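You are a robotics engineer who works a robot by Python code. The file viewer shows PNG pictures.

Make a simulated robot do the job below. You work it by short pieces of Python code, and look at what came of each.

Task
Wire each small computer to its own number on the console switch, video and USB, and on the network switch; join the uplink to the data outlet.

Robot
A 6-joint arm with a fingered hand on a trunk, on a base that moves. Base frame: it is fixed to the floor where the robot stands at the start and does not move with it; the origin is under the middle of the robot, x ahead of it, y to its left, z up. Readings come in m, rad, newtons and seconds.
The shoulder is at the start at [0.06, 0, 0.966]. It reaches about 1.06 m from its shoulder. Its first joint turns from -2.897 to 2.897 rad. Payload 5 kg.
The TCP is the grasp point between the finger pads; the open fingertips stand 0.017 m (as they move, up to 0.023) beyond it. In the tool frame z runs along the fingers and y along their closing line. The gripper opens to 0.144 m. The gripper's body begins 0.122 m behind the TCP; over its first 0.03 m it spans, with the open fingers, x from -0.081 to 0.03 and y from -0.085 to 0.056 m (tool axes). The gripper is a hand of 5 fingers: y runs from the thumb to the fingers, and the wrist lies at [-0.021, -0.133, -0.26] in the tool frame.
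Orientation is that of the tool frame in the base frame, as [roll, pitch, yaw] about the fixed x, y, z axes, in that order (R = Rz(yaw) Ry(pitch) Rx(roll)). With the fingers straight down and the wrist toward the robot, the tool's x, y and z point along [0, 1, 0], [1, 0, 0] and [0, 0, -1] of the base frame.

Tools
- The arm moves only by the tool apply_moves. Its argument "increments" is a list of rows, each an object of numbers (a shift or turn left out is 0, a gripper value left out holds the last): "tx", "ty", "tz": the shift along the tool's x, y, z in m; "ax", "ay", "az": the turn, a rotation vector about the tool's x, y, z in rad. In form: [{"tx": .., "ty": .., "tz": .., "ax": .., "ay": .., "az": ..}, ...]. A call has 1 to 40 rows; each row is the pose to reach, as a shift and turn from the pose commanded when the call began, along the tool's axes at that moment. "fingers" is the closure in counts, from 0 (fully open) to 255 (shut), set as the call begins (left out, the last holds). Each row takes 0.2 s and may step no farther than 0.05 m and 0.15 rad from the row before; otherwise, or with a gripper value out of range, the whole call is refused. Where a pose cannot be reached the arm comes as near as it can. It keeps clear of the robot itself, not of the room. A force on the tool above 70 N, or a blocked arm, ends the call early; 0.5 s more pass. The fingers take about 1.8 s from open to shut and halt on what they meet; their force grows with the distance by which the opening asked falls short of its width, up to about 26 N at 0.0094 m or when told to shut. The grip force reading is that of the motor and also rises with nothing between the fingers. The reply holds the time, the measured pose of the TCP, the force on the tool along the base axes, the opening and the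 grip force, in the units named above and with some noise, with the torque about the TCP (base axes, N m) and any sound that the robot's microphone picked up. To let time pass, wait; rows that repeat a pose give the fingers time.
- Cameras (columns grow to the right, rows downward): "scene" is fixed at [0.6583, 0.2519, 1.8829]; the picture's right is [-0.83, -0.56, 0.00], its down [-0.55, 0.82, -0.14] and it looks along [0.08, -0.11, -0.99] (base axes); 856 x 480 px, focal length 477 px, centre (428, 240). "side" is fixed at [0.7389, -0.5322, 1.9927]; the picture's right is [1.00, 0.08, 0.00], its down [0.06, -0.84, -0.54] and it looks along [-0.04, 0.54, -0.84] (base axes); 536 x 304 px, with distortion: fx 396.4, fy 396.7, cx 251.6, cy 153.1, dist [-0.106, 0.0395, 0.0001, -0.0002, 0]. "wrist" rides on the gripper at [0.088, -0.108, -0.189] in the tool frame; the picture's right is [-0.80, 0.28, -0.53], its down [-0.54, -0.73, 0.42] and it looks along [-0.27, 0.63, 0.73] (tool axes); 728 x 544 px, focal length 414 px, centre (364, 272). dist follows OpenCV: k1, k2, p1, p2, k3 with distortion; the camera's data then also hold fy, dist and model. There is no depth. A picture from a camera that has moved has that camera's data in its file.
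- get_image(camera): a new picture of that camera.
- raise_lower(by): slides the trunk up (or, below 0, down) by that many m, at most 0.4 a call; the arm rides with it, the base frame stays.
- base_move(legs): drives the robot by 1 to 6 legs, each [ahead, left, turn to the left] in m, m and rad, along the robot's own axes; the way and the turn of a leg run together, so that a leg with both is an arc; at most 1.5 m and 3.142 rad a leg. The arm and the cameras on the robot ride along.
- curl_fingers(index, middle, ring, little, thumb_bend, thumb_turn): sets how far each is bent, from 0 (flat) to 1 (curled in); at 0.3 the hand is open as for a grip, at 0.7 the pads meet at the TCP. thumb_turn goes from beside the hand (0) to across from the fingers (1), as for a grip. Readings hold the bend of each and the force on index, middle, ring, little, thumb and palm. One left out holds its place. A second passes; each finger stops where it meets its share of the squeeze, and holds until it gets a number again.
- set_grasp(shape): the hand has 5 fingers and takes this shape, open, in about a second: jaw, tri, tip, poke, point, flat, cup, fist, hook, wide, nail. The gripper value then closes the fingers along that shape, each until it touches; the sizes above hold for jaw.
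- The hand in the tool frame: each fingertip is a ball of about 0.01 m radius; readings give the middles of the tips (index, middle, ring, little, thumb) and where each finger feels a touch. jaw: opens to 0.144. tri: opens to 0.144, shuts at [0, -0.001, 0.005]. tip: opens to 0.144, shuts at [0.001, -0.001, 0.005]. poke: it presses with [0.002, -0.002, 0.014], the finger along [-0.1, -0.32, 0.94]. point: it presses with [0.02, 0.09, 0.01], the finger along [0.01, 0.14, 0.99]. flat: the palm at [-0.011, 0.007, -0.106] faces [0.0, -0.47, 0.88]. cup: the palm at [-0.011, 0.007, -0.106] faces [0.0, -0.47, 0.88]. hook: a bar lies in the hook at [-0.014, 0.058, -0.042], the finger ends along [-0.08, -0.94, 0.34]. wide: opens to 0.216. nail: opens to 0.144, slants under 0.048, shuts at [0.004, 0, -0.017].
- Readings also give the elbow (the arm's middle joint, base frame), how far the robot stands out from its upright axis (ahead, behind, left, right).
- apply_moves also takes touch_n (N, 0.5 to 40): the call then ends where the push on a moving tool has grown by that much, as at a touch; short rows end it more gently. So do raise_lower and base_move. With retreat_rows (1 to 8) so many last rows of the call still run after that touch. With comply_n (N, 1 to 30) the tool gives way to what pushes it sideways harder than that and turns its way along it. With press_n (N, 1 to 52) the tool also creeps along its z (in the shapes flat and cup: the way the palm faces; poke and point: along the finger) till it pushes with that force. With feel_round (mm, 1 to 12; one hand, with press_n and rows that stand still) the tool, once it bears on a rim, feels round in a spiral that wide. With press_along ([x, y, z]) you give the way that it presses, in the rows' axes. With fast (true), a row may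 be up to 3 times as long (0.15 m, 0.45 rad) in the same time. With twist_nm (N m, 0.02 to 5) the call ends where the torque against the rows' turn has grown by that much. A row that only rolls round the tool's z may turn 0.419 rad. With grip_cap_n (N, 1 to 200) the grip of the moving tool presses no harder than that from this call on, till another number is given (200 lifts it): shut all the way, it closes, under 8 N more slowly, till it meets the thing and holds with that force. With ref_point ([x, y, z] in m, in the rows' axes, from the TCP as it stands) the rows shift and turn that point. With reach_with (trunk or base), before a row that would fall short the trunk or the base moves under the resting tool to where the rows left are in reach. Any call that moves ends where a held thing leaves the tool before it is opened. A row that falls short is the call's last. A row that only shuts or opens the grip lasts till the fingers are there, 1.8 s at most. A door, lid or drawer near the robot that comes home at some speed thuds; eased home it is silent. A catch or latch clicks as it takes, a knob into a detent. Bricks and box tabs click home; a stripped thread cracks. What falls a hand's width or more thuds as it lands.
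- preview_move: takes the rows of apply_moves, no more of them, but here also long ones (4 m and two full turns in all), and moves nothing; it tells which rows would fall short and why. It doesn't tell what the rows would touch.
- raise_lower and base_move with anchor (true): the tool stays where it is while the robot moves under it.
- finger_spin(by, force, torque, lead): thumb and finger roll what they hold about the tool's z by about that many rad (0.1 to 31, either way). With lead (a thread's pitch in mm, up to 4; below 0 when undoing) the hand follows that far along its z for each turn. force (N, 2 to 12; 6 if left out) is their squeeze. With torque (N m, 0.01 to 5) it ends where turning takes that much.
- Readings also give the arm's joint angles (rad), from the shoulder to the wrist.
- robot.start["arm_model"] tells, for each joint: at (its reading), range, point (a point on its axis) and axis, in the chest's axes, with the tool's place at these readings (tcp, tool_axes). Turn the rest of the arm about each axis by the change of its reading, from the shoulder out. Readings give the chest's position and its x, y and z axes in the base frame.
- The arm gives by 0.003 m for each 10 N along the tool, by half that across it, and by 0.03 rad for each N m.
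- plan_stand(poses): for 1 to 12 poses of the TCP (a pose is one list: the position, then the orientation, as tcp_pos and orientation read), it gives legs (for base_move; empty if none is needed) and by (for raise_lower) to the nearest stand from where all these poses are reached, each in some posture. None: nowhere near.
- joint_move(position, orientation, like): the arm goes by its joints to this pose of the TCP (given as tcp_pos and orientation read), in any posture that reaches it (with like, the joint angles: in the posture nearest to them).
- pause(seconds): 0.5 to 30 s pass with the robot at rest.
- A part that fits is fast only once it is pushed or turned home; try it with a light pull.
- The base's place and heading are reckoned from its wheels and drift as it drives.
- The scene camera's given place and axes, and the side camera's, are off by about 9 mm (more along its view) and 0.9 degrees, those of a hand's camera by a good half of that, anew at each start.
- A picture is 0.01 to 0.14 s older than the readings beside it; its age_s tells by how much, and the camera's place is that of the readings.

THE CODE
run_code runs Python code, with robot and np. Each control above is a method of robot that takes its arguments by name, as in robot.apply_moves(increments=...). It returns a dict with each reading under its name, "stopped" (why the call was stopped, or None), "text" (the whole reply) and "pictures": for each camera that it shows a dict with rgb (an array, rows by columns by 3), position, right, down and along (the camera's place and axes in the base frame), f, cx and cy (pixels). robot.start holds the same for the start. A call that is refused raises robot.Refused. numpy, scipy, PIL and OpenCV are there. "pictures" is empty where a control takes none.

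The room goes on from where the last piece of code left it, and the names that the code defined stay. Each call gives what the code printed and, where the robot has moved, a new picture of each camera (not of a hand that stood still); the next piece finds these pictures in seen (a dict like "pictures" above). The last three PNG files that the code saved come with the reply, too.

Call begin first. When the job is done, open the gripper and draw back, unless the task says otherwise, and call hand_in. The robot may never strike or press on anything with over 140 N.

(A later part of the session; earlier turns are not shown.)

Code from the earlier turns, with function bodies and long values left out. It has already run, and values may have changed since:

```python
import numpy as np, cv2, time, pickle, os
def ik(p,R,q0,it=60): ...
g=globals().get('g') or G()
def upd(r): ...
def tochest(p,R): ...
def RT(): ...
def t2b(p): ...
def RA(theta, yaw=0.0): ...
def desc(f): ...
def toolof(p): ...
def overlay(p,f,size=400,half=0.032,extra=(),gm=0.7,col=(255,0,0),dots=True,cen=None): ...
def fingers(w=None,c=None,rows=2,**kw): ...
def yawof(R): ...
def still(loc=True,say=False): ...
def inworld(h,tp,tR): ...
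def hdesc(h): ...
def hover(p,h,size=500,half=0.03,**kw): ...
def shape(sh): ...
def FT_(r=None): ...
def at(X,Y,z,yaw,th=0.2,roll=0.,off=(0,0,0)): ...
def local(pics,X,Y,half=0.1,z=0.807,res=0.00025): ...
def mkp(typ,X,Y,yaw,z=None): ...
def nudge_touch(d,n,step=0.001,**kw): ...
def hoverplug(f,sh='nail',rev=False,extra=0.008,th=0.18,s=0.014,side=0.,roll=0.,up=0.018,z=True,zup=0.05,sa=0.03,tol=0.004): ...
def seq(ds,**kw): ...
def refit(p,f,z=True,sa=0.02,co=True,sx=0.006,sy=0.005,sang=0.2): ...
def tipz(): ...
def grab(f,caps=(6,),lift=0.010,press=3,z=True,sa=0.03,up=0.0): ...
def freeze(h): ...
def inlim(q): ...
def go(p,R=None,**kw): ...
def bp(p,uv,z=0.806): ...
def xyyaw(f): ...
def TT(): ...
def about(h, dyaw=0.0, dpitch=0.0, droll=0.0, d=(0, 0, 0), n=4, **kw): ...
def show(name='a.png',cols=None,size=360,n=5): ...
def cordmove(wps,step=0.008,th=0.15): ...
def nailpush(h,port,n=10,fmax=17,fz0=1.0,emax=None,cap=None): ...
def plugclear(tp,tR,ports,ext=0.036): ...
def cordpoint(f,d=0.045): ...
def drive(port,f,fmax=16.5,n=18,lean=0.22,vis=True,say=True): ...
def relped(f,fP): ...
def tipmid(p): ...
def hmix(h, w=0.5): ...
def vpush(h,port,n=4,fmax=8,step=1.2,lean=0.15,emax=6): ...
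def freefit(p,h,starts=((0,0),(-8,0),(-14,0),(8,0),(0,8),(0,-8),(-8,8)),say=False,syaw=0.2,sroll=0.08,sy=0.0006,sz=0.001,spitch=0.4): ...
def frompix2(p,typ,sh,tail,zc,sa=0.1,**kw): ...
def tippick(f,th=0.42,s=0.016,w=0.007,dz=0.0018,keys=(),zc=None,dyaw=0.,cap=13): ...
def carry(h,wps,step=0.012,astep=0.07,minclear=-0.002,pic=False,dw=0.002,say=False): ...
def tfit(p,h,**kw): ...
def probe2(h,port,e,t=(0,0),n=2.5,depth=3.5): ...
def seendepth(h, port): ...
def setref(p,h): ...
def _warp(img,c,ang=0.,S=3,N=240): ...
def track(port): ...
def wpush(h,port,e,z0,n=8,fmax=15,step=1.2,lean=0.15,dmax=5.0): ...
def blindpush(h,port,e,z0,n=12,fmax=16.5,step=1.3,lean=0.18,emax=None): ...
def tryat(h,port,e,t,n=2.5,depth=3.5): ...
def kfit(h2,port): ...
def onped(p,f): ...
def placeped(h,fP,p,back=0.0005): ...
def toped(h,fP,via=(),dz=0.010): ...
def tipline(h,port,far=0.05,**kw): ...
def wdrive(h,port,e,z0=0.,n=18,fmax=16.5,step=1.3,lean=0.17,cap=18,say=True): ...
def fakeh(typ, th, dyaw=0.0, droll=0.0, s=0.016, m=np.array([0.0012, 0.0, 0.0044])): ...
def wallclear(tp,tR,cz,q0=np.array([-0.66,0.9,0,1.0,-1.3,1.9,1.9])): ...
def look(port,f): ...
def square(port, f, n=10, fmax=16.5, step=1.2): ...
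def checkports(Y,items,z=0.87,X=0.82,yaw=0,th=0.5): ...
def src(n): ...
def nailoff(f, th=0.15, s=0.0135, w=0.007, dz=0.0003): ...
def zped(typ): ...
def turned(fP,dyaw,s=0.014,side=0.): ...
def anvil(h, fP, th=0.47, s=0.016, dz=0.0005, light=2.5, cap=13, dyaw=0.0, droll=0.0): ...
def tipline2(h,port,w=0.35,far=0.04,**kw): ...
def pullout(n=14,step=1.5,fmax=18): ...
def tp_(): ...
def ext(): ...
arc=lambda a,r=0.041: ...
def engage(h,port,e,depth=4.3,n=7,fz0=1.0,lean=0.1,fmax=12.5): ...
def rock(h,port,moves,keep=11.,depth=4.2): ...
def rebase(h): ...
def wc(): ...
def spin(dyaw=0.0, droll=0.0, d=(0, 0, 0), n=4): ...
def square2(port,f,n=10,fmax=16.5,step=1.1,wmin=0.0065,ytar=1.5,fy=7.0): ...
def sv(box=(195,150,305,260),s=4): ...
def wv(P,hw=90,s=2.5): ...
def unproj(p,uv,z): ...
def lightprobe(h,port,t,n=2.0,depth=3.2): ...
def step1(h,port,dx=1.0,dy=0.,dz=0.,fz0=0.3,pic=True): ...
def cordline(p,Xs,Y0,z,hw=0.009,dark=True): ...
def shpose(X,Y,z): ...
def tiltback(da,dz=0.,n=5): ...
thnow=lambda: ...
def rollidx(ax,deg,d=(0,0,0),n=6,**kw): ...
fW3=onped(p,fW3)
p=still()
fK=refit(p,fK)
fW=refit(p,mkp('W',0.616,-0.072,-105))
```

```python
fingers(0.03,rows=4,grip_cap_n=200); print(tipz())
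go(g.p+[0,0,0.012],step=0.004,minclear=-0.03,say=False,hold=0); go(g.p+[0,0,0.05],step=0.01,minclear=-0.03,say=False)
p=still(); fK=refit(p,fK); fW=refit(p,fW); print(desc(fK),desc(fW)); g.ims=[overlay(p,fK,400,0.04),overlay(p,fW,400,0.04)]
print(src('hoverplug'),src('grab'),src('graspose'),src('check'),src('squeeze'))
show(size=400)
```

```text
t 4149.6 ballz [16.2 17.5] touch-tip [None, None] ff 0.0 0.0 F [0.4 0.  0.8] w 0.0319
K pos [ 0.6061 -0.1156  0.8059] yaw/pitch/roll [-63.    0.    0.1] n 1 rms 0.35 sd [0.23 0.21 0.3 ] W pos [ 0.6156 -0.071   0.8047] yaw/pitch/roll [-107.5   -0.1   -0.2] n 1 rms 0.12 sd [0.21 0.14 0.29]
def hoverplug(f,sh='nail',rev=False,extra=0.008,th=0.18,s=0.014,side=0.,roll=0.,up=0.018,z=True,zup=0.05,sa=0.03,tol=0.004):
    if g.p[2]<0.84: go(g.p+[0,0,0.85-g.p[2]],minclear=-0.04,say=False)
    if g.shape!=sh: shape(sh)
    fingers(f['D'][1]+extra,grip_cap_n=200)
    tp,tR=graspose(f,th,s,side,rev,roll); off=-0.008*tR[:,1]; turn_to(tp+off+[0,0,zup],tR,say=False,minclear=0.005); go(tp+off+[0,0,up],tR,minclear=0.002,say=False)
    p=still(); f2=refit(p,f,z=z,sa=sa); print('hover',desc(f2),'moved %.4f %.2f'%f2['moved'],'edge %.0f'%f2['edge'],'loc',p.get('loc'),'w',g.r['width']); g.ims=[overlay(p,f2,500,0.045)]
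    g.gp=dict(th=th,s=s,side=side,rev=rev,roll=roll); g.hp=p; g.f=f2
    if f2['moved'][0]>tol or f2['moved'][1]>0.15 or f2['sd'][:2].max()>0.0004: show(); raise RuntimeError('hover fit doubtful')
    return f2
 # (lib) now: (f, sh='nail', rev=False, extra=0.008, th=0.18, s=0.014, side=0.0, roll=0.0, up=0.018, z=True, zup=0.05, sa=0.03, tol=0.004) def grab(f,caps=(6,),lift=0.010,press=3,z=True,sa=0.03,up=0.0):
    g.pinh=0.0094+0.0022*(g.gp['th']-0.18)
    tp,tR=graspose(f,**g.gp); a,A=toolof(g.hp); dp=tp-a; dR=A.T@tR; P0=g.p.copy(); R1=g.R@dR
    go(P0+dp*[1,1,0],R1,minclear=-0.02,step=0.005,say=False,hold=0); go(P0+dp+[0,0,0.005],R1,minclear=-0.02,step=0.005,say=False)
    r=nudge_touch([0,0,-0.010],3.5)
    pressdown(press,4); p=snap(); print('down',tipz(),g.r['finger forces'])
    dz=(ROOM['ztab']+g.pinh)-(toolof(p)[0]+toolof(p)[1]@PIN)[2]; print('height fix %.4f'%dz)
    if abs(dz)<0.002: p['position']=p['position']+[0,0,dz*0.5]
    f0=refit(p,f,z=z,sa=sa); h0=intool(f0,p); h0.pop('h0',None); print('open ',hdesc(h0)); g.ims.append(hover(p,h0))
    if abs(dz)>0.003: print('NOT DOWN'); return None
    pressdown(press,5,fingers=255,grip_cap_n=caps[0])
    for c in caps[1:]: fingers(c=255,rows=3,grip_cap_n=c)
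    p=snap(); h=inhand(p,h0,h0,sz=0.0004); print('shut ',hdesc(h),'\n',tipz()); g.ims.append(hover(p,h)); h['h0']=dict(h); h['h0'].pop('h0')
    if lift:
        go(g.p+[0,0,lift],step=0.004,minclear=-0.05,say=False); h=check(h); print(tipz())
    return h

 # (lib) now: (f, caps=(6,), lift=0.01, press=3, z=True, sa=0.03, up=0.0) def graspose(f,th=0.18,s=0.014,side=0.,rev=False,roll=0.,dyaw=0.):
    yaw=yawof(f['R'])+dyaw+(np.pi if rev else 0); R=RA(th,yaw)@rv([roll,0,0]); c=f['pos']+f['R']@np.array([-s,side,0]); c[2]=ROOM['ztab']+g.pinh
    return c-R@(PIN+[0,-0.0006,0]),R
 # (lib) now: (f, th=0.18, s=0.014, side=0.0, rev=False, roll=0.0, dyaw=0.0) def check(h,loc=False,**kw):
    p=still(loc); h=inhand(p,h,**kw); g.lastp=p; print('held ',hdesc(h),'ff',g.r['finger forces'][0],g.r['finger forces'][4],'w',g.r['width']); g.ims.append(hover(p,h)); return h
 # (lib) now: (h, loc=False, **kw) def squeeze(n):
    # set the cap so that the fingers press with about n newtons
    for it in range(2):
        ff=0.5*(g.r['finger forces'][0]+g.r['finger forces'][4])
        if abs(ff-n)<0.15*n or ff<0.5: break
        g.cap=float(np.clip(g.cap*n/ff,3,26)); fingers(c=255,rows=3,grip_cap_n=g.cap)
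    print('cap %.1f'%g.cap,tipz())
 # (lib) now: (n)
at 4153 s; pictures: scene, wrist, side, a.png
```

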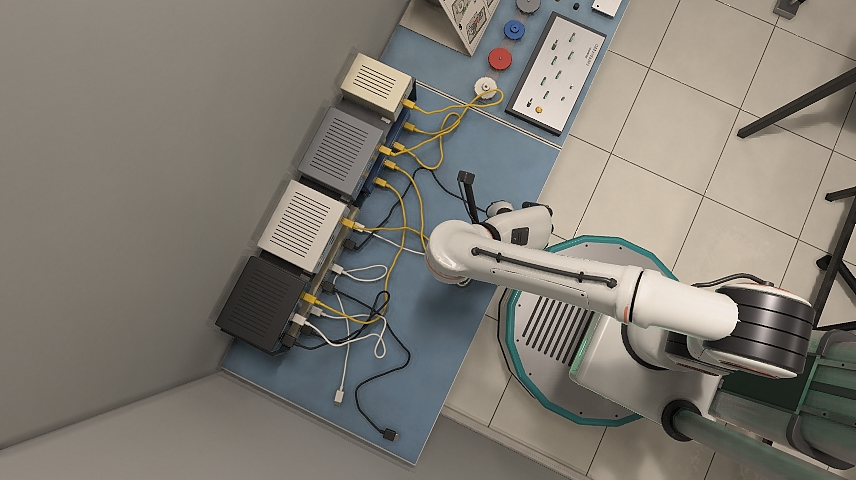

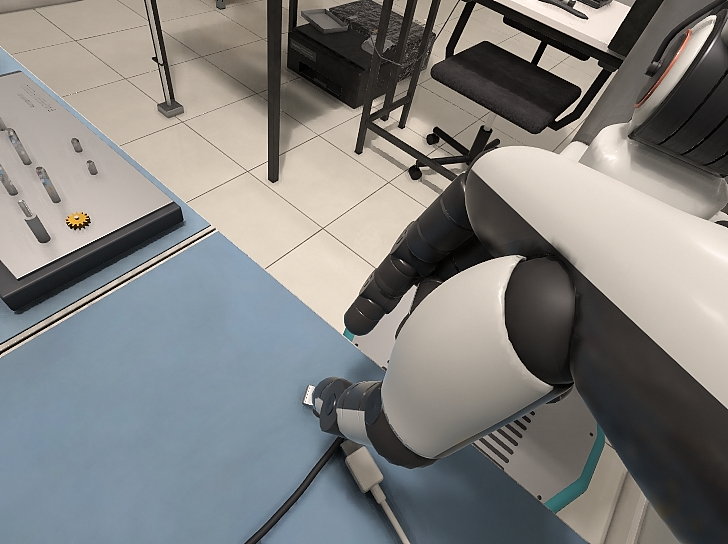

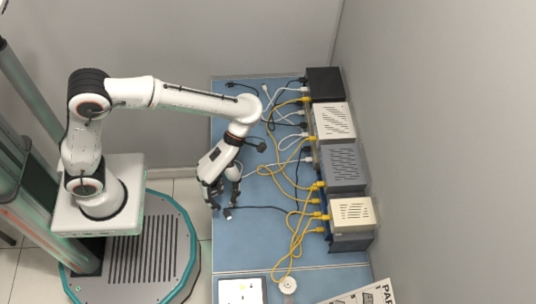

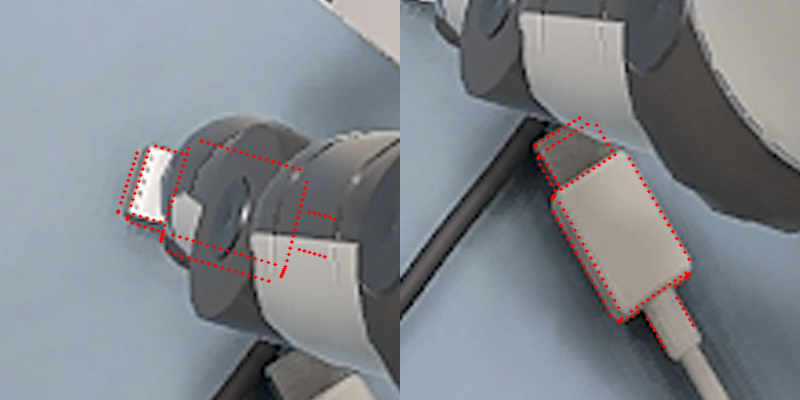

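```python
shape('nail')
f=hoverplug(fW,th=0.3,s=0.019,tol=0.007); g.f=f
h=grab(f,caps=(5,8),lift=0.004); g.cap=8
show(size=400)
```

```text
hover W pos [ 0.6151 -0.072   0.8047] yaw/pitch/roll [-107.9    0.7    0.2] n 1 rms 0.28 sd [0.18 0.11 0.27] moved 0.0011 0.02 edge 63 loc None w 0.0246
down t 4164.6 ballz [10.1 11.8] touch-tip [[-6.2, -7.3, 9.4], [-4.8, 8.2, 11.3]] ff 1.8 1.6 F [-0.1 -0.1  2.6] w 0.0232 [1.8, 0.1, 0.1, 0.1, 1.6, 0.0]
height fix -0.0012
open  W tilt 18.3 yaw 0.2 roll 0.7 pinch(mm) [-19.4  -1.6   6.3] tip [28.4 -1.6 -2.1] rms 0.21 sd [0.17 0.11 0.27 0.65 0.95 0.62]
shut  W tilt 18.8 yaw -1.3 roll 0.8 pinch(mm) [-18.7  -0.8   6.3] tip [27.5 -1.5 -2.1] rms 0.29 sd [0.18 0.27 0.38 0.8  1.05 0.68] 
 t 4167.0 ballz [ 9.6 11.3] touch-tip [[-1.1, -7.7, 2.8], [-2.2, 8.8, 5.3]] ff 6.2 6.6 F [-0.2 -0.1  2.8] w 0.0108
held  W tilt 18.8 yaw -0.6 roll 6.0 pinch(mm) [-18.8  -0.6   8. ] tip [27.2 -1.7 -0.6] rms 0.43 sd [0.23 0.35 0.56 1.24 1.08 0.8 ] ff 2.6 2.6 w 0.0096
t 4168.6 ballz [13.9 15.5] touch-tip [[-5.1, -6.3, 7.7], [-4.5, 8.3, 8.7]] ff 2.6 2.6 F [-0.1  0.1  1.1] w 0.0096
at 4169 s; pictures: scene, wrist, side, a.png
```

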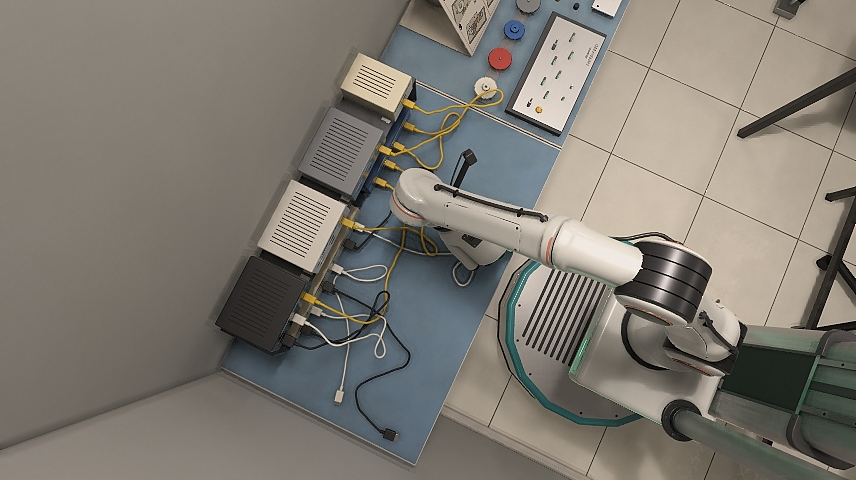

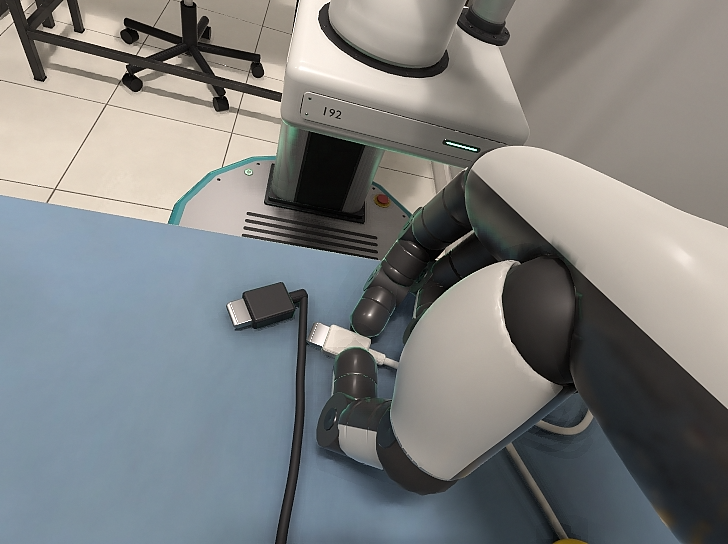

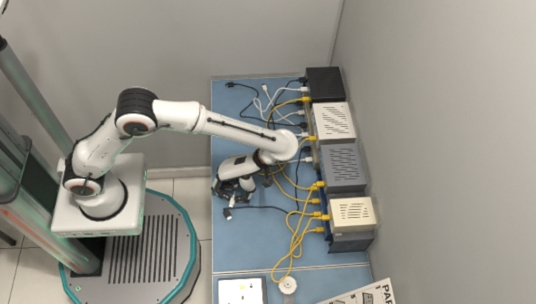

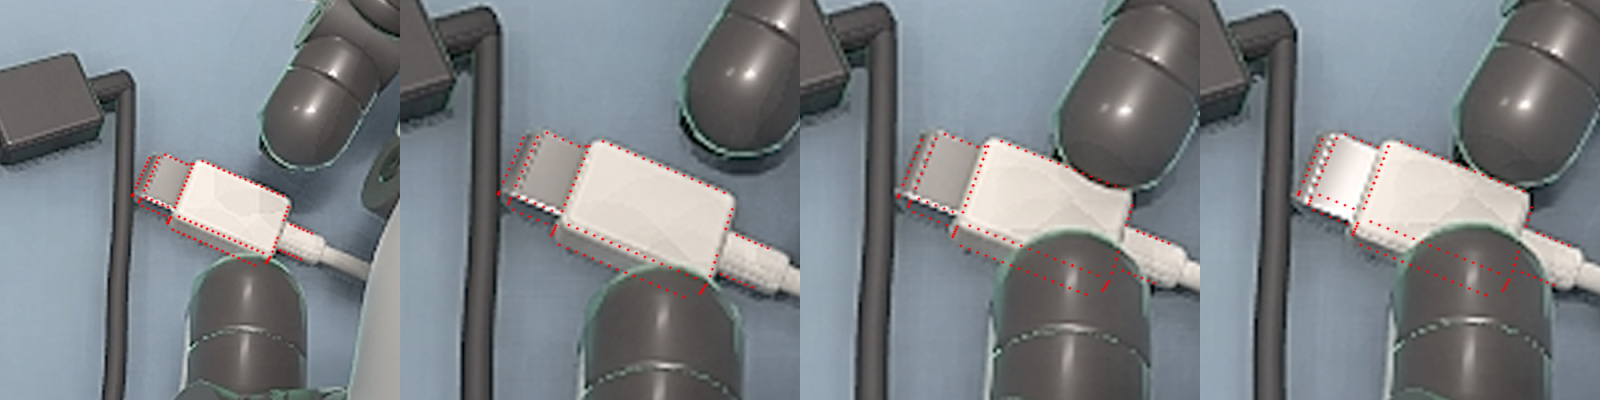

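```python
hN=freeze(h); hN['h0']=dict(h['h0'])
go(g.p+[0,0,0.003],step=0.003,minclear=-0.03,say=False,hold=0)
go(g.p+RT()@[-0.008,0.063,0],step=0.006,minclear=-0.03,say=False); print(tipz())
nudge_touch([0,0,-0.008],2.0); print(tipz())
fingers(0.02,rows=4,grip_cap_n=200); print(tipz())
p=still(); fw=inworld(hN,*toolof(p)); fW=refit(p,mkp('W',*xyyaw(fw))); print(desc(fW)); g.ims=[overlay(p,fW,400,0.04)]
fingers(0.034,rows=3); go(g.p+[0,0,0.015],step=0.004,minclear=-0.03,say=False,hold=0); go(g.p+RT()@[0,-0.05,0.045],step=0.01,minclear=-0.03,say=False)
p=still(); fW=refit(p,fW); print(desc(fW)); g.ims.append(overlay(p,fW,400,0.04)); fK=refit(p,fK); print(desc(fK))
show(size=400)
```

```text
t 4171.8 ballz [16.3 17.9] touch-tip [[-5.2, -8.1, 7.5], [-5.8, 7.1, 10.0]] ff 2.4 2.6 F [-0.1 -0.2 -0.5] w 0.0092
t 4173.5 ballz [12.2 15.9] touch-tip [[-3.9, -8.3, 4.8], [-5.6, 7.0, 9.6]] ff 3.4 3.6 F [ 0.2 -0.5  0.4] w 0.0091
t 4175.2 ballz [13.6 15.1] touch-tip [None, None] ff 0.0 0.0 F [-0.2  0.2  0.1] w 0.0203
W pos [ 0.6059 -0.0087  0.8047] yaw/pitch/roll [-114.1    0.3    0.3] n 1 rms 0.20 sd [0.17 0.1  0.28]
W pos [ 0.6058 -0.0086  0.8047] yaw/pitch/roll [-115.9   -0.     0. ] n 1 rms 0.19 sd [0.25 0.22 0.3 ]
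K pos [ 0.6056 -0.1151  0.8058] yaw/pitch/roll [-62.7  -0.2   0.7] n 1 rms 0.24 sd [0.14 0.08 0.28]
at 4180 s; pictures: scene, wrist, side, a.png
```

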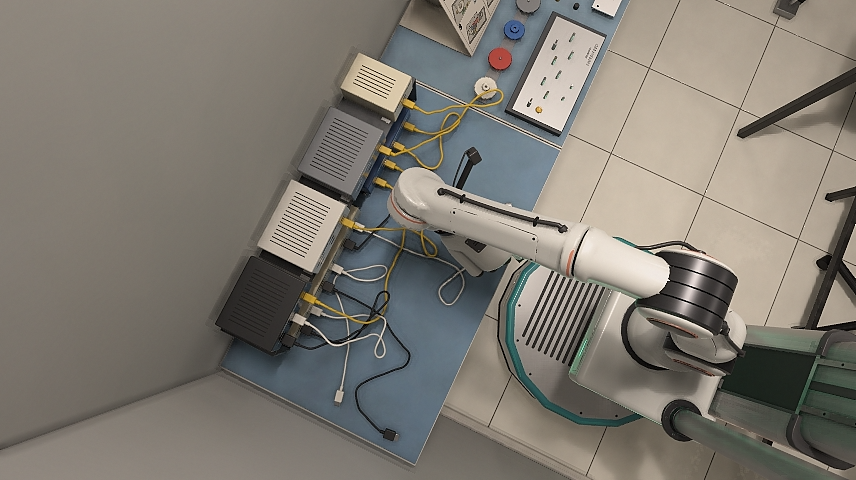

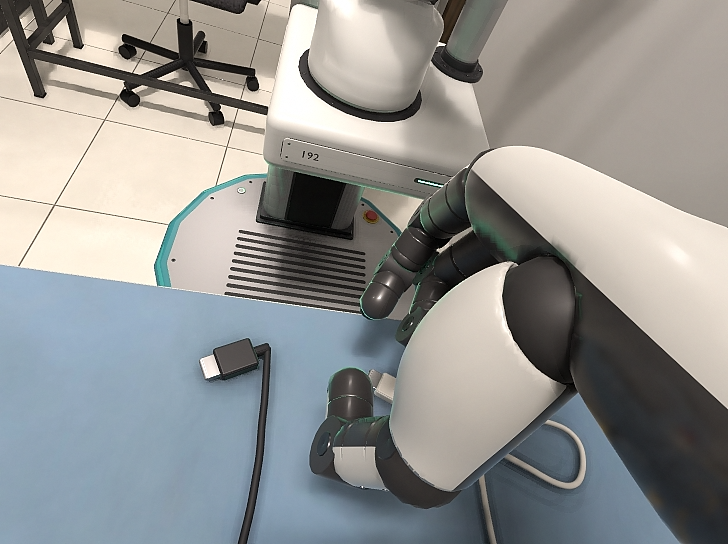

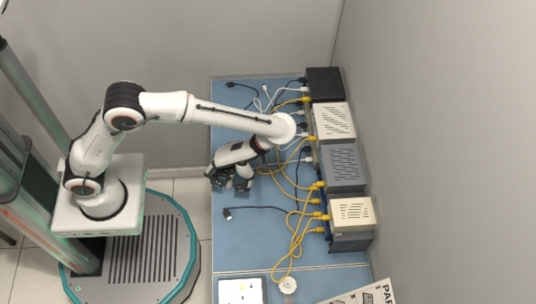

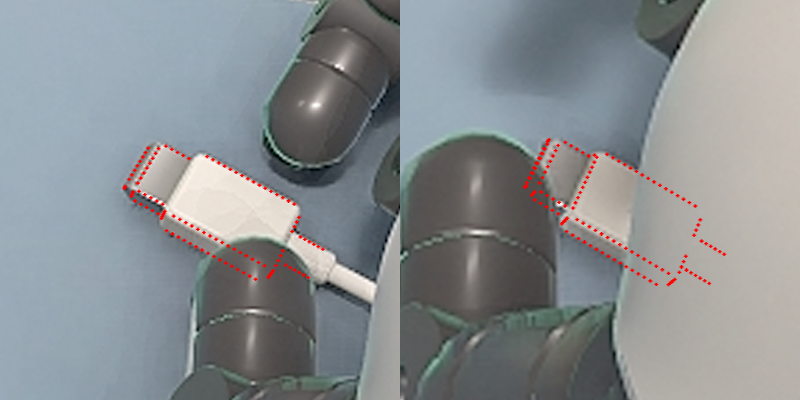

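```python
f=hoverplug(fK,th=0.3,s=0.0135,tol=0.007); g.f=f
h=grab(f,caps=(5,10),lift=0.005); g.cap=10
hK=freeze(h)
hK=carry(hK,[(0.618,-0.095,0.813,-85),(0.622,-0.060,0.812,-106)],step=0.006,astep=0.05,minclear=-0.03)
p=still(); h1=tfit(p,hK); print(hdesc(h1)[:90],desc(inworld(h1,*toolof(p))))
g.ims.append(hover(p,h1)); show(size=400)
```

```text
hover K pos [ 0.6057 -0.1146  0.8058] yaw/pitch/roll [-62.8   0.2   1.1] n 1 rms 0.25 sd [0.17 0.12 0.29] moved 0.0006 0.01 edge 72 loc None w 0.0267
down t 4189.8 ballz [ 9.4 12. ] touch-tip [None, None] ff 0.0 0.0 F [ 0.5 -0.4  2.4] w 0.0287 [0.0, 0.0, 0.1, 0.0, 0.0, 0.1]
height fix -0.0010
open  K tilt 17.1 yaw -0.4 roll 0.7 pinch(mm) [-13.2   0.3   5.4] tip [23.1  0.1 -5.2] rms 0.24 sd [0.17 0.12 0.28 0.93 0.95 0.58]
shut  K tilt 18.3 yaw -9.1 roll 2.2 pinch(mm) [-12.4  -1.8   5.8] tip [21.4 -5.4 -5. ] rms 0.33 sd [0.16 0.22 0.3  1.23 0.85 0.51] 
 t 4192.3 ballz [ 9.5 11. ] touch-tip [[-2.5, -9.1, 3.4], [0.0, 9.1, 0.5]] ff 8.8 8.1 F [ 0.6 -0.1  2.4] w 0.0139
held  K tilt 17.2 yaw -9.4 roll 2.6 pinch(mm) [-12.1  -1.4   6.6] tip [21.2 -5.2 -4.6] rms 0.30 sd [0.19 0.29 0.43 1.3  0.93 0.56] ff 8.2 8.3 w 0.0141
t 4193.5 ballz [12.7 15.5] touch-tip [[-1.9, -8.9, 2.3], [1.2, 9.4, 3.0]] ff 8.2 8.3 F [ 0.   0.1 -0.1] w 0.0141
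  [0.622, -0.06, 0.812, -106.0] t 4198.3 ballz [15.8 16.7] touch-tip [[-2.4, -8.6, 2.0], [0.8, 9.3, 3.9]] ff 8.2 8.3 F [ 0.1  0.2 -0.1] w 0.0141
K tilt 17.8 yaw -9.2 roll 2.5 pinch(mm) [-12.4  -1.6   6.3] tip [21.4 -5.3 -4.7] rms 0.19  K pos [ 0.6215 -0.0595  0.8103] yaw/pitch/roll [-106.     0.9   -0. ] n 1 rms 0.19 sd [0.21 0.27 0.38]
at 4199 s; pictures: scene, wrist, side, a.png
```

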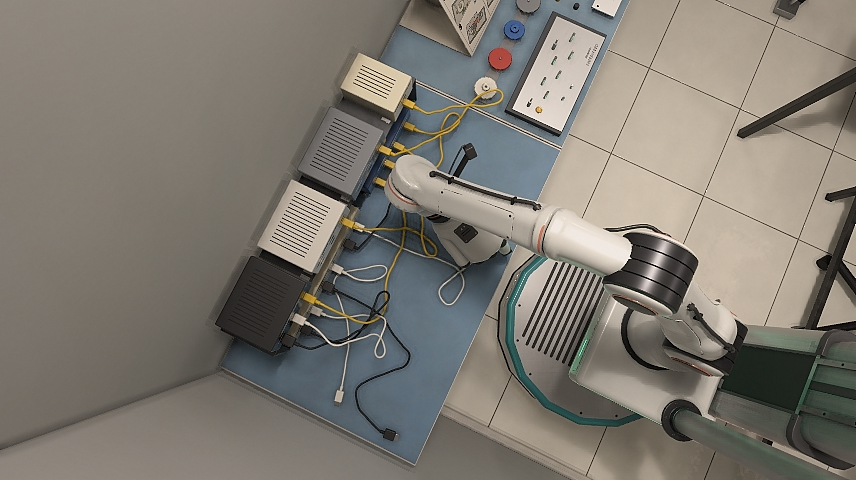

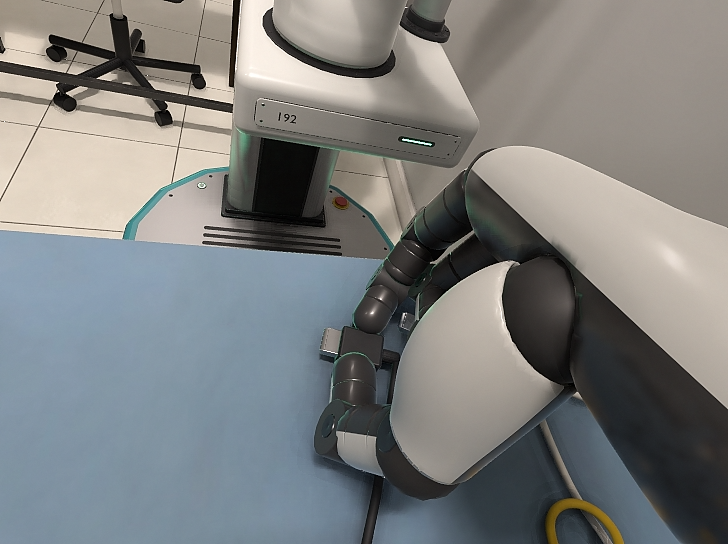

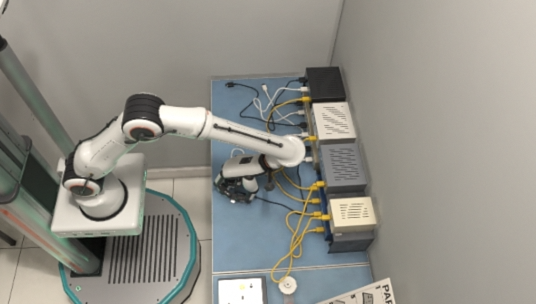

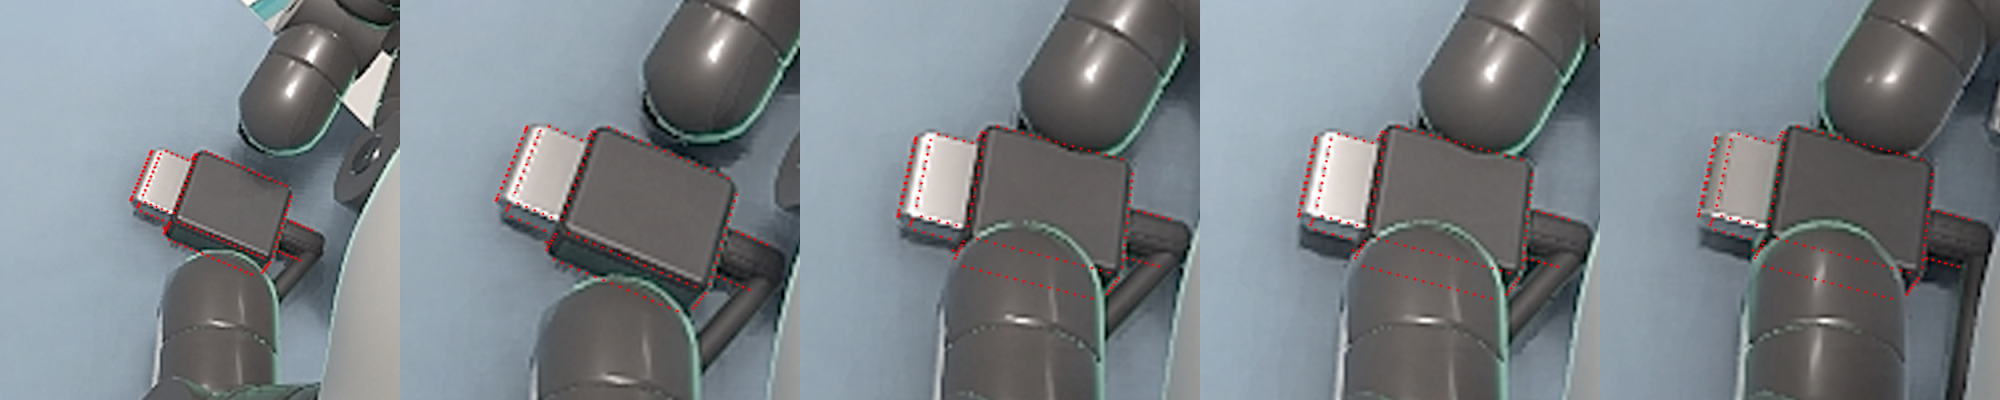

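```python
nudge_touch([0,0,-0.009],2.0); print(tipz())
fingers(0.025,rows=4,grip_cap_n=200); print(tipz())
p=still(); fw=inworld(h1,*toolof(p)); fK=refit(p,mkp('K',*xyyaw(fw))); print(desc(fK)); g.ims=[overlay(p,fK,400,0.04)]
fingers(0.036,rows=3); go(g.p+[0,0,0.015],step=0.004,minclear=-0.03,say=False,hold=0); go(g.p+RT()@[0.0,0.04,0.03],step=0.01,minclear=-0.03,say=False)
p=still(); fK=refit(p,fK); print(desc(fK)); g.ims.append(overlay(p,fK,400,0.04)); fW=refit(p,fW); print(desc(fW)); g.ims.append(overlay(p,fW,400,0.04))
show(size=400)
```

```text
t 4201.0 ballz [10.5 11.4] touch-tip [[-1.7, -8.7, 2.0], [1.2, 7.8, 4.7]] ff 8.7 9.0 F [0.9 0.7 0.8] w 0.0141
t 4202.8 ballz [11.  10.6] touch-tip [None, [-6.6, -3.3, 10.1]] ff 0.0 0.5 F [-0.1  0.1  0.5] w 0.0227
K pos [ 0.6217 -0.06    0.8059] yaw/pitch/roll [-106.2   -0.2    0.5] n 1 rms 0.20 sd [0.19 0.12 0.27]
K pos [ 0.6224 -0.0593  0.8058] yaw/pitch/roll [-106.3   -0.4    0.6] n 1 rms 0.19 sd [0.15 0.08 0.27]
W pos [ 0.6062 -0.009   0.8047] yaw/pitch/roll [-114.2    0.1    0.3] n 1 rms 0.23 sd [0.19 0.15 0.28]
at 4208 s; pictures: scene, wrist, side, a.png
```

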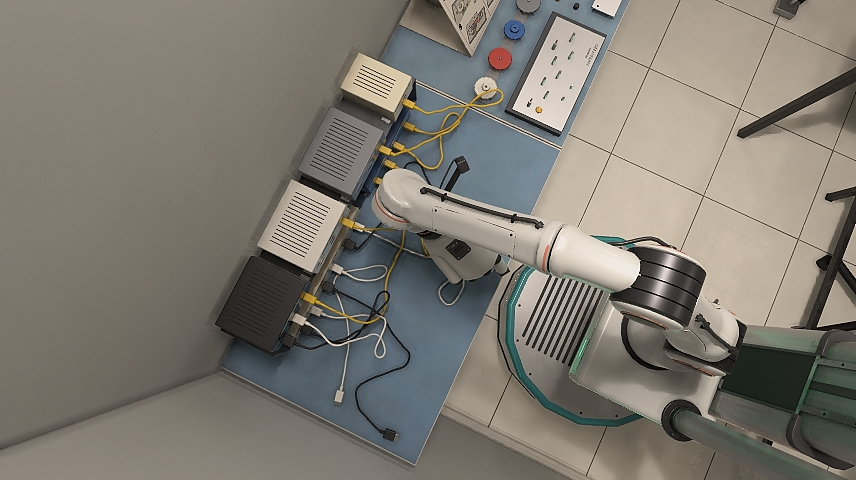

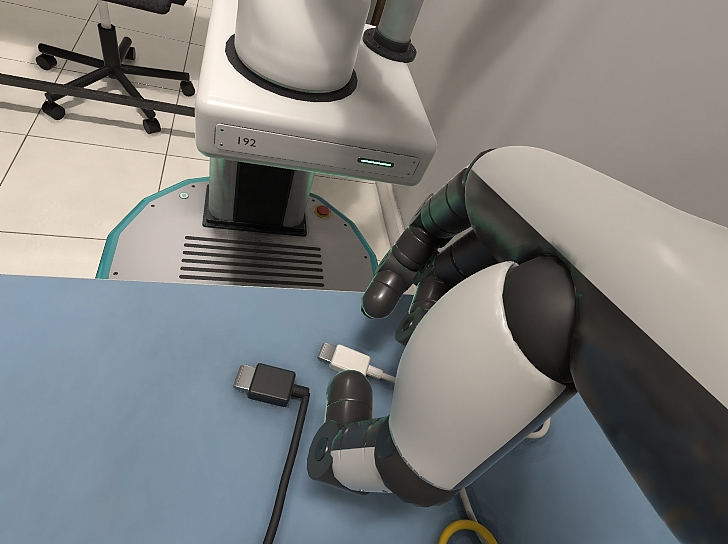

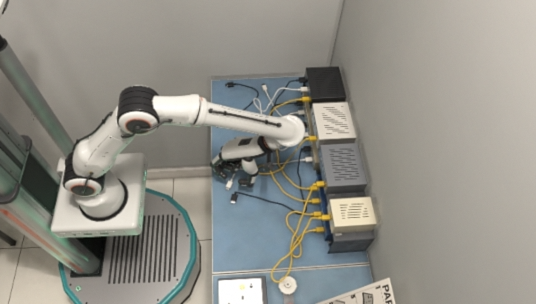

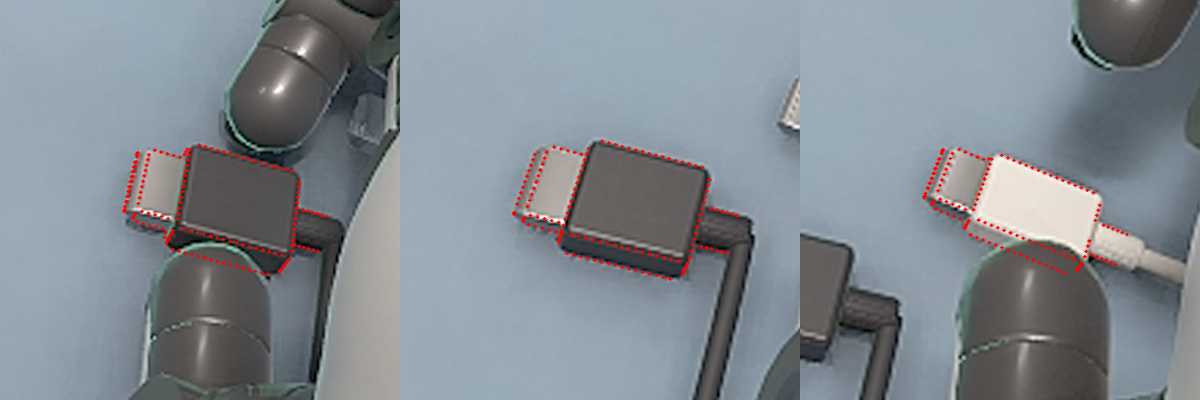

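```python
f=hoverplug(fW,th=0.3,s=0.018,tol=0.007); g.f=f
h=grab(f,caps=(5,7),lift=0.004); g.cap=7
hN=dict(h); hN['h0']=dict(h['h0'])
X,Y,yw=xyyaw(fK); a_=np.array([np.cos(np.radians(yw)),np.sin(np.radians(yw))])
go(g.p+[0,0,0.014],step=0.004,minclear=-0.03,say=False,hold=0)
hN=carry(hN,[(X+0.005+0.022*a_[0],Y+0.022*a_[1],0.824,yw+6),(X,Y,0.824,yw)],step=0.006,astep=0.05,minclear=-0.03,say=True,dw=0.003); print(g.lost)
p=still(); h1=freefit(p,hN,starts=((0,0),(0,-8),(0,8)),sroll=0.15,sz=0.002,sy=0.001); fw=inworld(h1,*toolof(p)); print(hdesc(h1)[:90],relped(fw,fK),desc(fw))
g.ims.append(hover(p,h1)); g.ims.append(overlay(p,fK,400,0.04)); show(size=400)
```

```text
hover W pos [ 0.6063 -0.0088  0.8047] yaw/pitch/roll [-113.9    0.     0.1] n 1 rms 0.27 sd [0.18 0.13 0.28] moved 0.0002 0.01 edge 65 loc None w 0.0244
down t 4216.5 ballz [10.7 12.2] touch-tip [None, [-4.3, 9.8, 10.9]] ff 0.0 1.6 F [-0.1 -0.2  2.5] w 0.0246 [0.0, 0.0, 0.0, 0.0, 1.6, 0.0]
height fix -0.0008
open  W tilt 17.9 yaw 0.7 roll 0.8 pinch(mm) [-20.1  -0.6   6.1] tip [29.2 -0.3 -2.2] rms 0.26 sd [0.17 0.12 0.27 0.67 0.99 0.63]
shut  W tilt 18.7 yaw 0.1 roll 0.6 pinch(mm) [-20.   -1.2   6.2] tip [28.9 -1.2 -1.7] rms 0.28 sd [0.18 0.25 0.35 0.77 0.81 0.53] 
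 t 4219.0 ballz [8.6 9.4] touch-tip [[-1.9, -7.6, 2.9], [-2.3, 9.2, 5.8]] ff 6.2 8.1 F [0.3 0.  3.3] w 0.0106
held  W tilt 18.3 yaw 0.1 roll -0.3 pinch(mm) [-20.1  -1.4   6.9] tip [28.9 -1.3 -1.3] rms 0.24 sd [0.22 0.32 0.45 0.89 0.86 0.55] ff 2.7 2.6 w 0.0097
t 4220.4 ballz [11.3 12.2] touch-tip [[0.3, -7.7, 2.2], [-1.2, 8.5, 3.7]] ff 2.7 2.6 F [-0.   0.1  0.2] w 0.0097
  [0.621, -0.08, 0.824, -100.342] t 4224.8 ballz [26.5 27.1] touch-tip [[-0.2, -7.9, 2.9], [-2.3, 8.4, 4.0]] ff 2.7 2.3 F [-0.2  1.  -0.2] w 0.01
  [0.622, -0.059, 0.824, -106.342] t 4226.1 ballz [30.2 31.4] touch-tip [[-5.0, -8.0, 8.4], [-5.7, 8.2, 10.9]] ff 1.6 1.8 F [ 0.2 -0.2  0.2] w 0.0099
False
W tilt 20.3 yaw -1.8 roll 17.9 pinch(mm) [-20.7  -1.9   5.3] tip [29.6 -4.4 -2.5] rms 0.37 on rest: along -0.0 side 4.2 up 20.6 dyaw 2.0 W pos [ 0.6263 -0.0603  0.8265] yaw/pitch/roll [-104.4    1.5   17.2] n 1 rms 0.37 sd [0.25 0.35 0.57]
at 4227 s; pictures: scene, wrist, side, a.png
```

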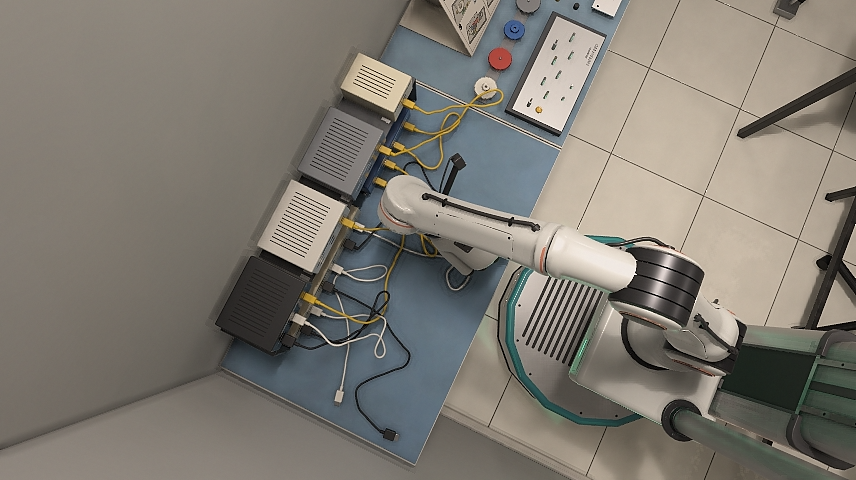

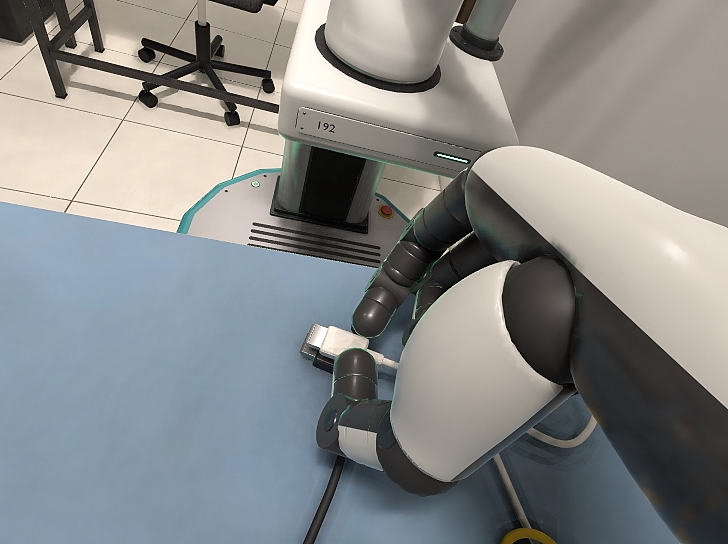

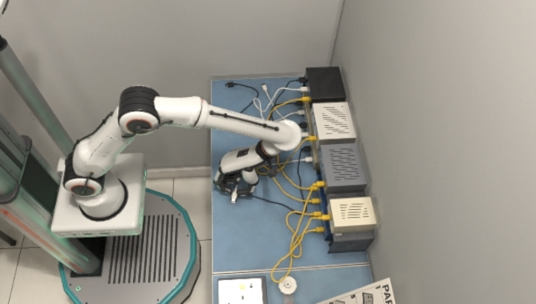

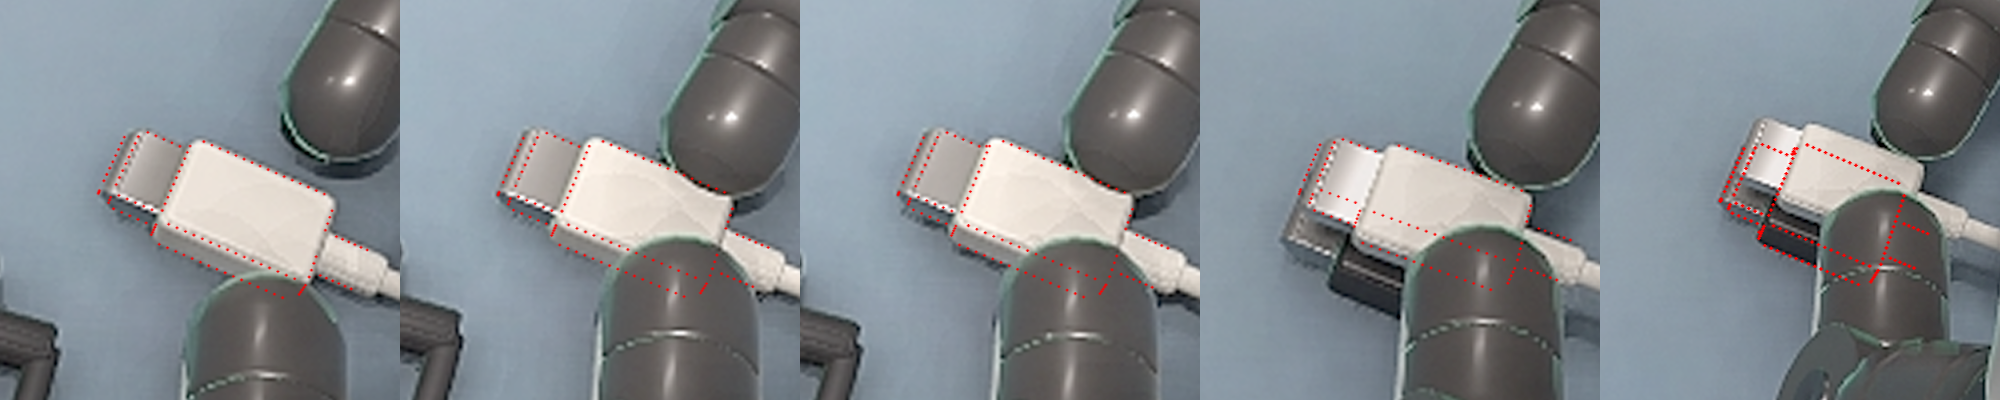

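```python
hh=dict(hN['h0']); hh['pos']=hh['pos']+hh['R']@[0,0,-0.0035]; hh['m']=tipmid(p); hh['h0']=dict(hh)
h1=freefit(p,hh,starts=((0,0),(0,-8),(0,8)),sroll=0.06,sz=0.0015,sy=0.001); fw=inworld(h1,*toolof(p)); print(hdesc(h1)[:90],relped(fw,fK),desc(fw)); g.ims.append(hover(p,h1))
d=fK['pos']+fK['R'][:,0]*0.0-fw['pos']; d[2]=0; dd=RT().T@d*1000; print(dd)
hgt=(fw['pos'][2]-0.8144)*1000
seq([tuple(dd*0.5),tuple(dd),tuple(dd+[0,0,-max(0,hgt-3)*0.5])]+[tuple(dd+[0,0,-max(0,hgt-3)])]*3); print(tipz())
for k in range(7):
    if FT_()[2]>1.5: break
    seq([(0,0,-1.0)]*4); print(tipz())
p=still(); fw=inworld(h1,*toolof(p)); fw['pos'][2]=0.8144; fW3=onped(p,fw); print(relped(fW3,fK),desc(fW3)); g.ims.append(overlay(p,fW3,400,0.03))
show(size=400)
```

```text
W tilt 25.1 yaw 0.7 roll -5.1 pinch(mm) [-21.   -1.8  10.7] tip [26.  -0.4  5.5] rms 0.36  on rest: along -0.9 side 0.5 up 12.7 dyaw -0.7 W pos [ 0.623  -0.0585  0.8185] yaw/pitch/roll [-107.     6.3   -5.9] n 1 rms 0.36 sd [0.23 0.31 0.49]
[-0.5803 -0.8255  0.    ]
t 4227.9 ballz [29.3 30.5] touch-tip [[-5.7, -8.0, 8.4], [-6.1, 8.5, 10.0]] ff 1.5 1.8 F [ 0.   0.4 -0.4] w 0.0099
t 4228.8 ballz [27.7 28.9] touch-tip [[-5.5, -7.8, 8.4], [-5.6, 9.0, 10.5]] ff 1.5 1.9 F [-0.2  0.2 -0.2] w 0.0099
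t 4229.7 ballz [27.2 28.4] touch-tip [[-5.5, -7.6, 8.2], [-5.7, 7.9, 10.4]] ff 1.5 1.8 F [-0.2 -0.2 -0.1] w 0.0099
t 4230.6 ballz [27.2 28.4] touch-tip [[-5.5, -8.1, 8.5], [-5.7, 9.4, 10.7]] ff 1.6 1.8 F [ 0.1  0.2 -0.2] w 0.0099
t 4231.5 ballz [25.2 26.4] touch-tip [[-5.6, -7.7, 8.4], [-5.6, 8.2, 9.6]] ff 1.5 1.7 F [ 0.1  0.  -0.4] w 0.0099
t 4232.4 ballz [24.5 25.7] touch-tip [[-4.1, -7.3, 6.9], [-5.8, 8.3, 9.8]] ff 1.6 2.0 F [ 0.   0.4 -0.1] w 0.0099
t 4233.3 ballz [24.1 25.3] touch-tip [[-3.8, -8.1, 6.8], [-5.5, 8.1, 10.1]] ff 2.1 2.5 F [ 0.2 -0.1  1.3] w 0.0101
t 4234.2 ballz [23.7 24.9] touch-tip [[-3.9, -7.7, 7.8], [-4.6, 9.1, 9.2]] ff 2.4 3.0 F [0.2 0.  1.8] w 0.0101
on rest: along 0.2 side -0.1 up 8.6 dyaw 0.4 W pos [ 0.6222 -0.0594  0.8144] yaw/pitch/roll [-106.     1.3   -4.3] n 1 rms 0.41 sd [0.19 0.12 0.28]
at 4235 s; pictures: scene, wrist, side, a.png
```

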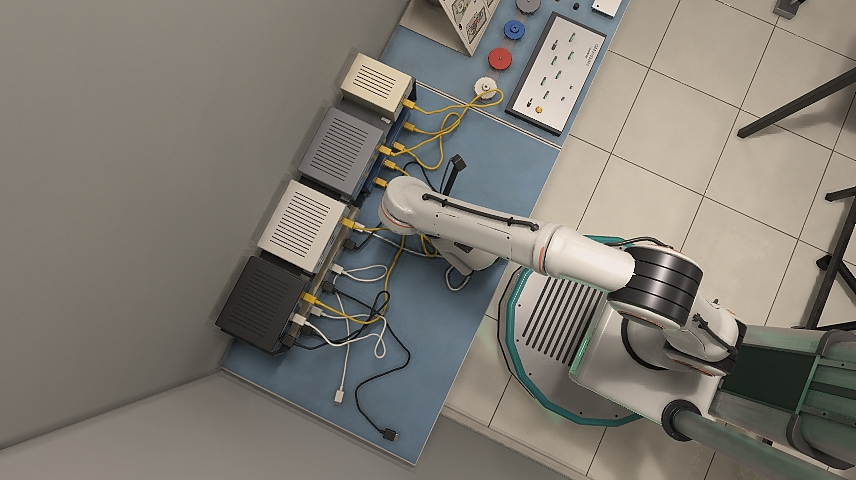

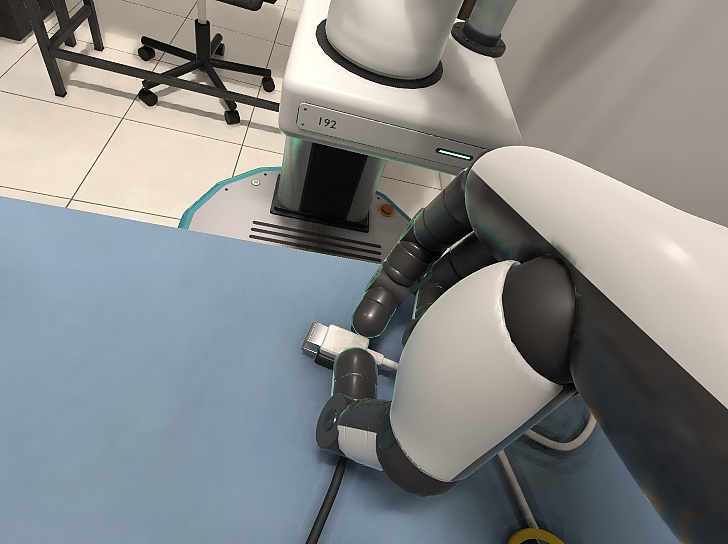

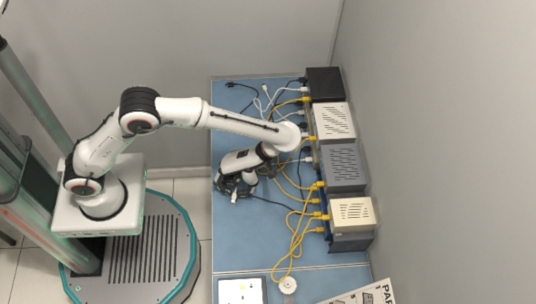

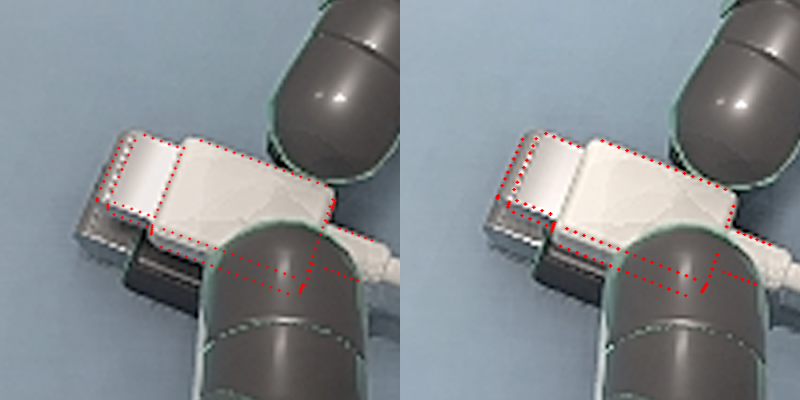

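```python
fingers(0.0135,rows=3,grip_cap_n=200); print(tipz())
p=still(); fW3=onped(p,fW3); print(relped(fW3,fK),desc(fW3)); g.ims.append(overlay(p,fW3,400,0.03))
fingers(0.021,rows=3); print(tipz()); upd(robot.pause(seconds=1.0))
p=still(); fW3=onped(p,fW3); print(relped(fW3,fK),desc(fW3)); g.ims.append(overlay(p,fW3,400,0.03))
show(size=400)
```

```text
t 4235.8 ballz [22.2 24.5] touch-tip [None, None] ff 0.0 0.0 F [-0.1 -0.1  0.8] w 0.0136
on rest: along -7.9 side -0.4 up 8.6 dyaw -1.5 W pos [ 0.6242 -0.0516  0.8143] yaw/pitch/roll [-107.9    0.4    0.2] n 1 rms 0.28 sd [0.19 0.12 0.28]
t 4237.4 ballz [22.3 23.6] touch-tip [None, None] ff 0.0 0.0 F [ 0.  -0.2  0.1] w 0.0197
on rest: along -9.0 side -0.4 up 8.6 dyaw 0.1 W pos [ 0.6245 -0.0505  0.8143] yaw/pitch/roll [-106.2   -2.6    0.1] n 1 rms 0.23 sd [0.18 0.09 0.26]
at 4239 s; pictures: scene, wrist, side, a.png
```

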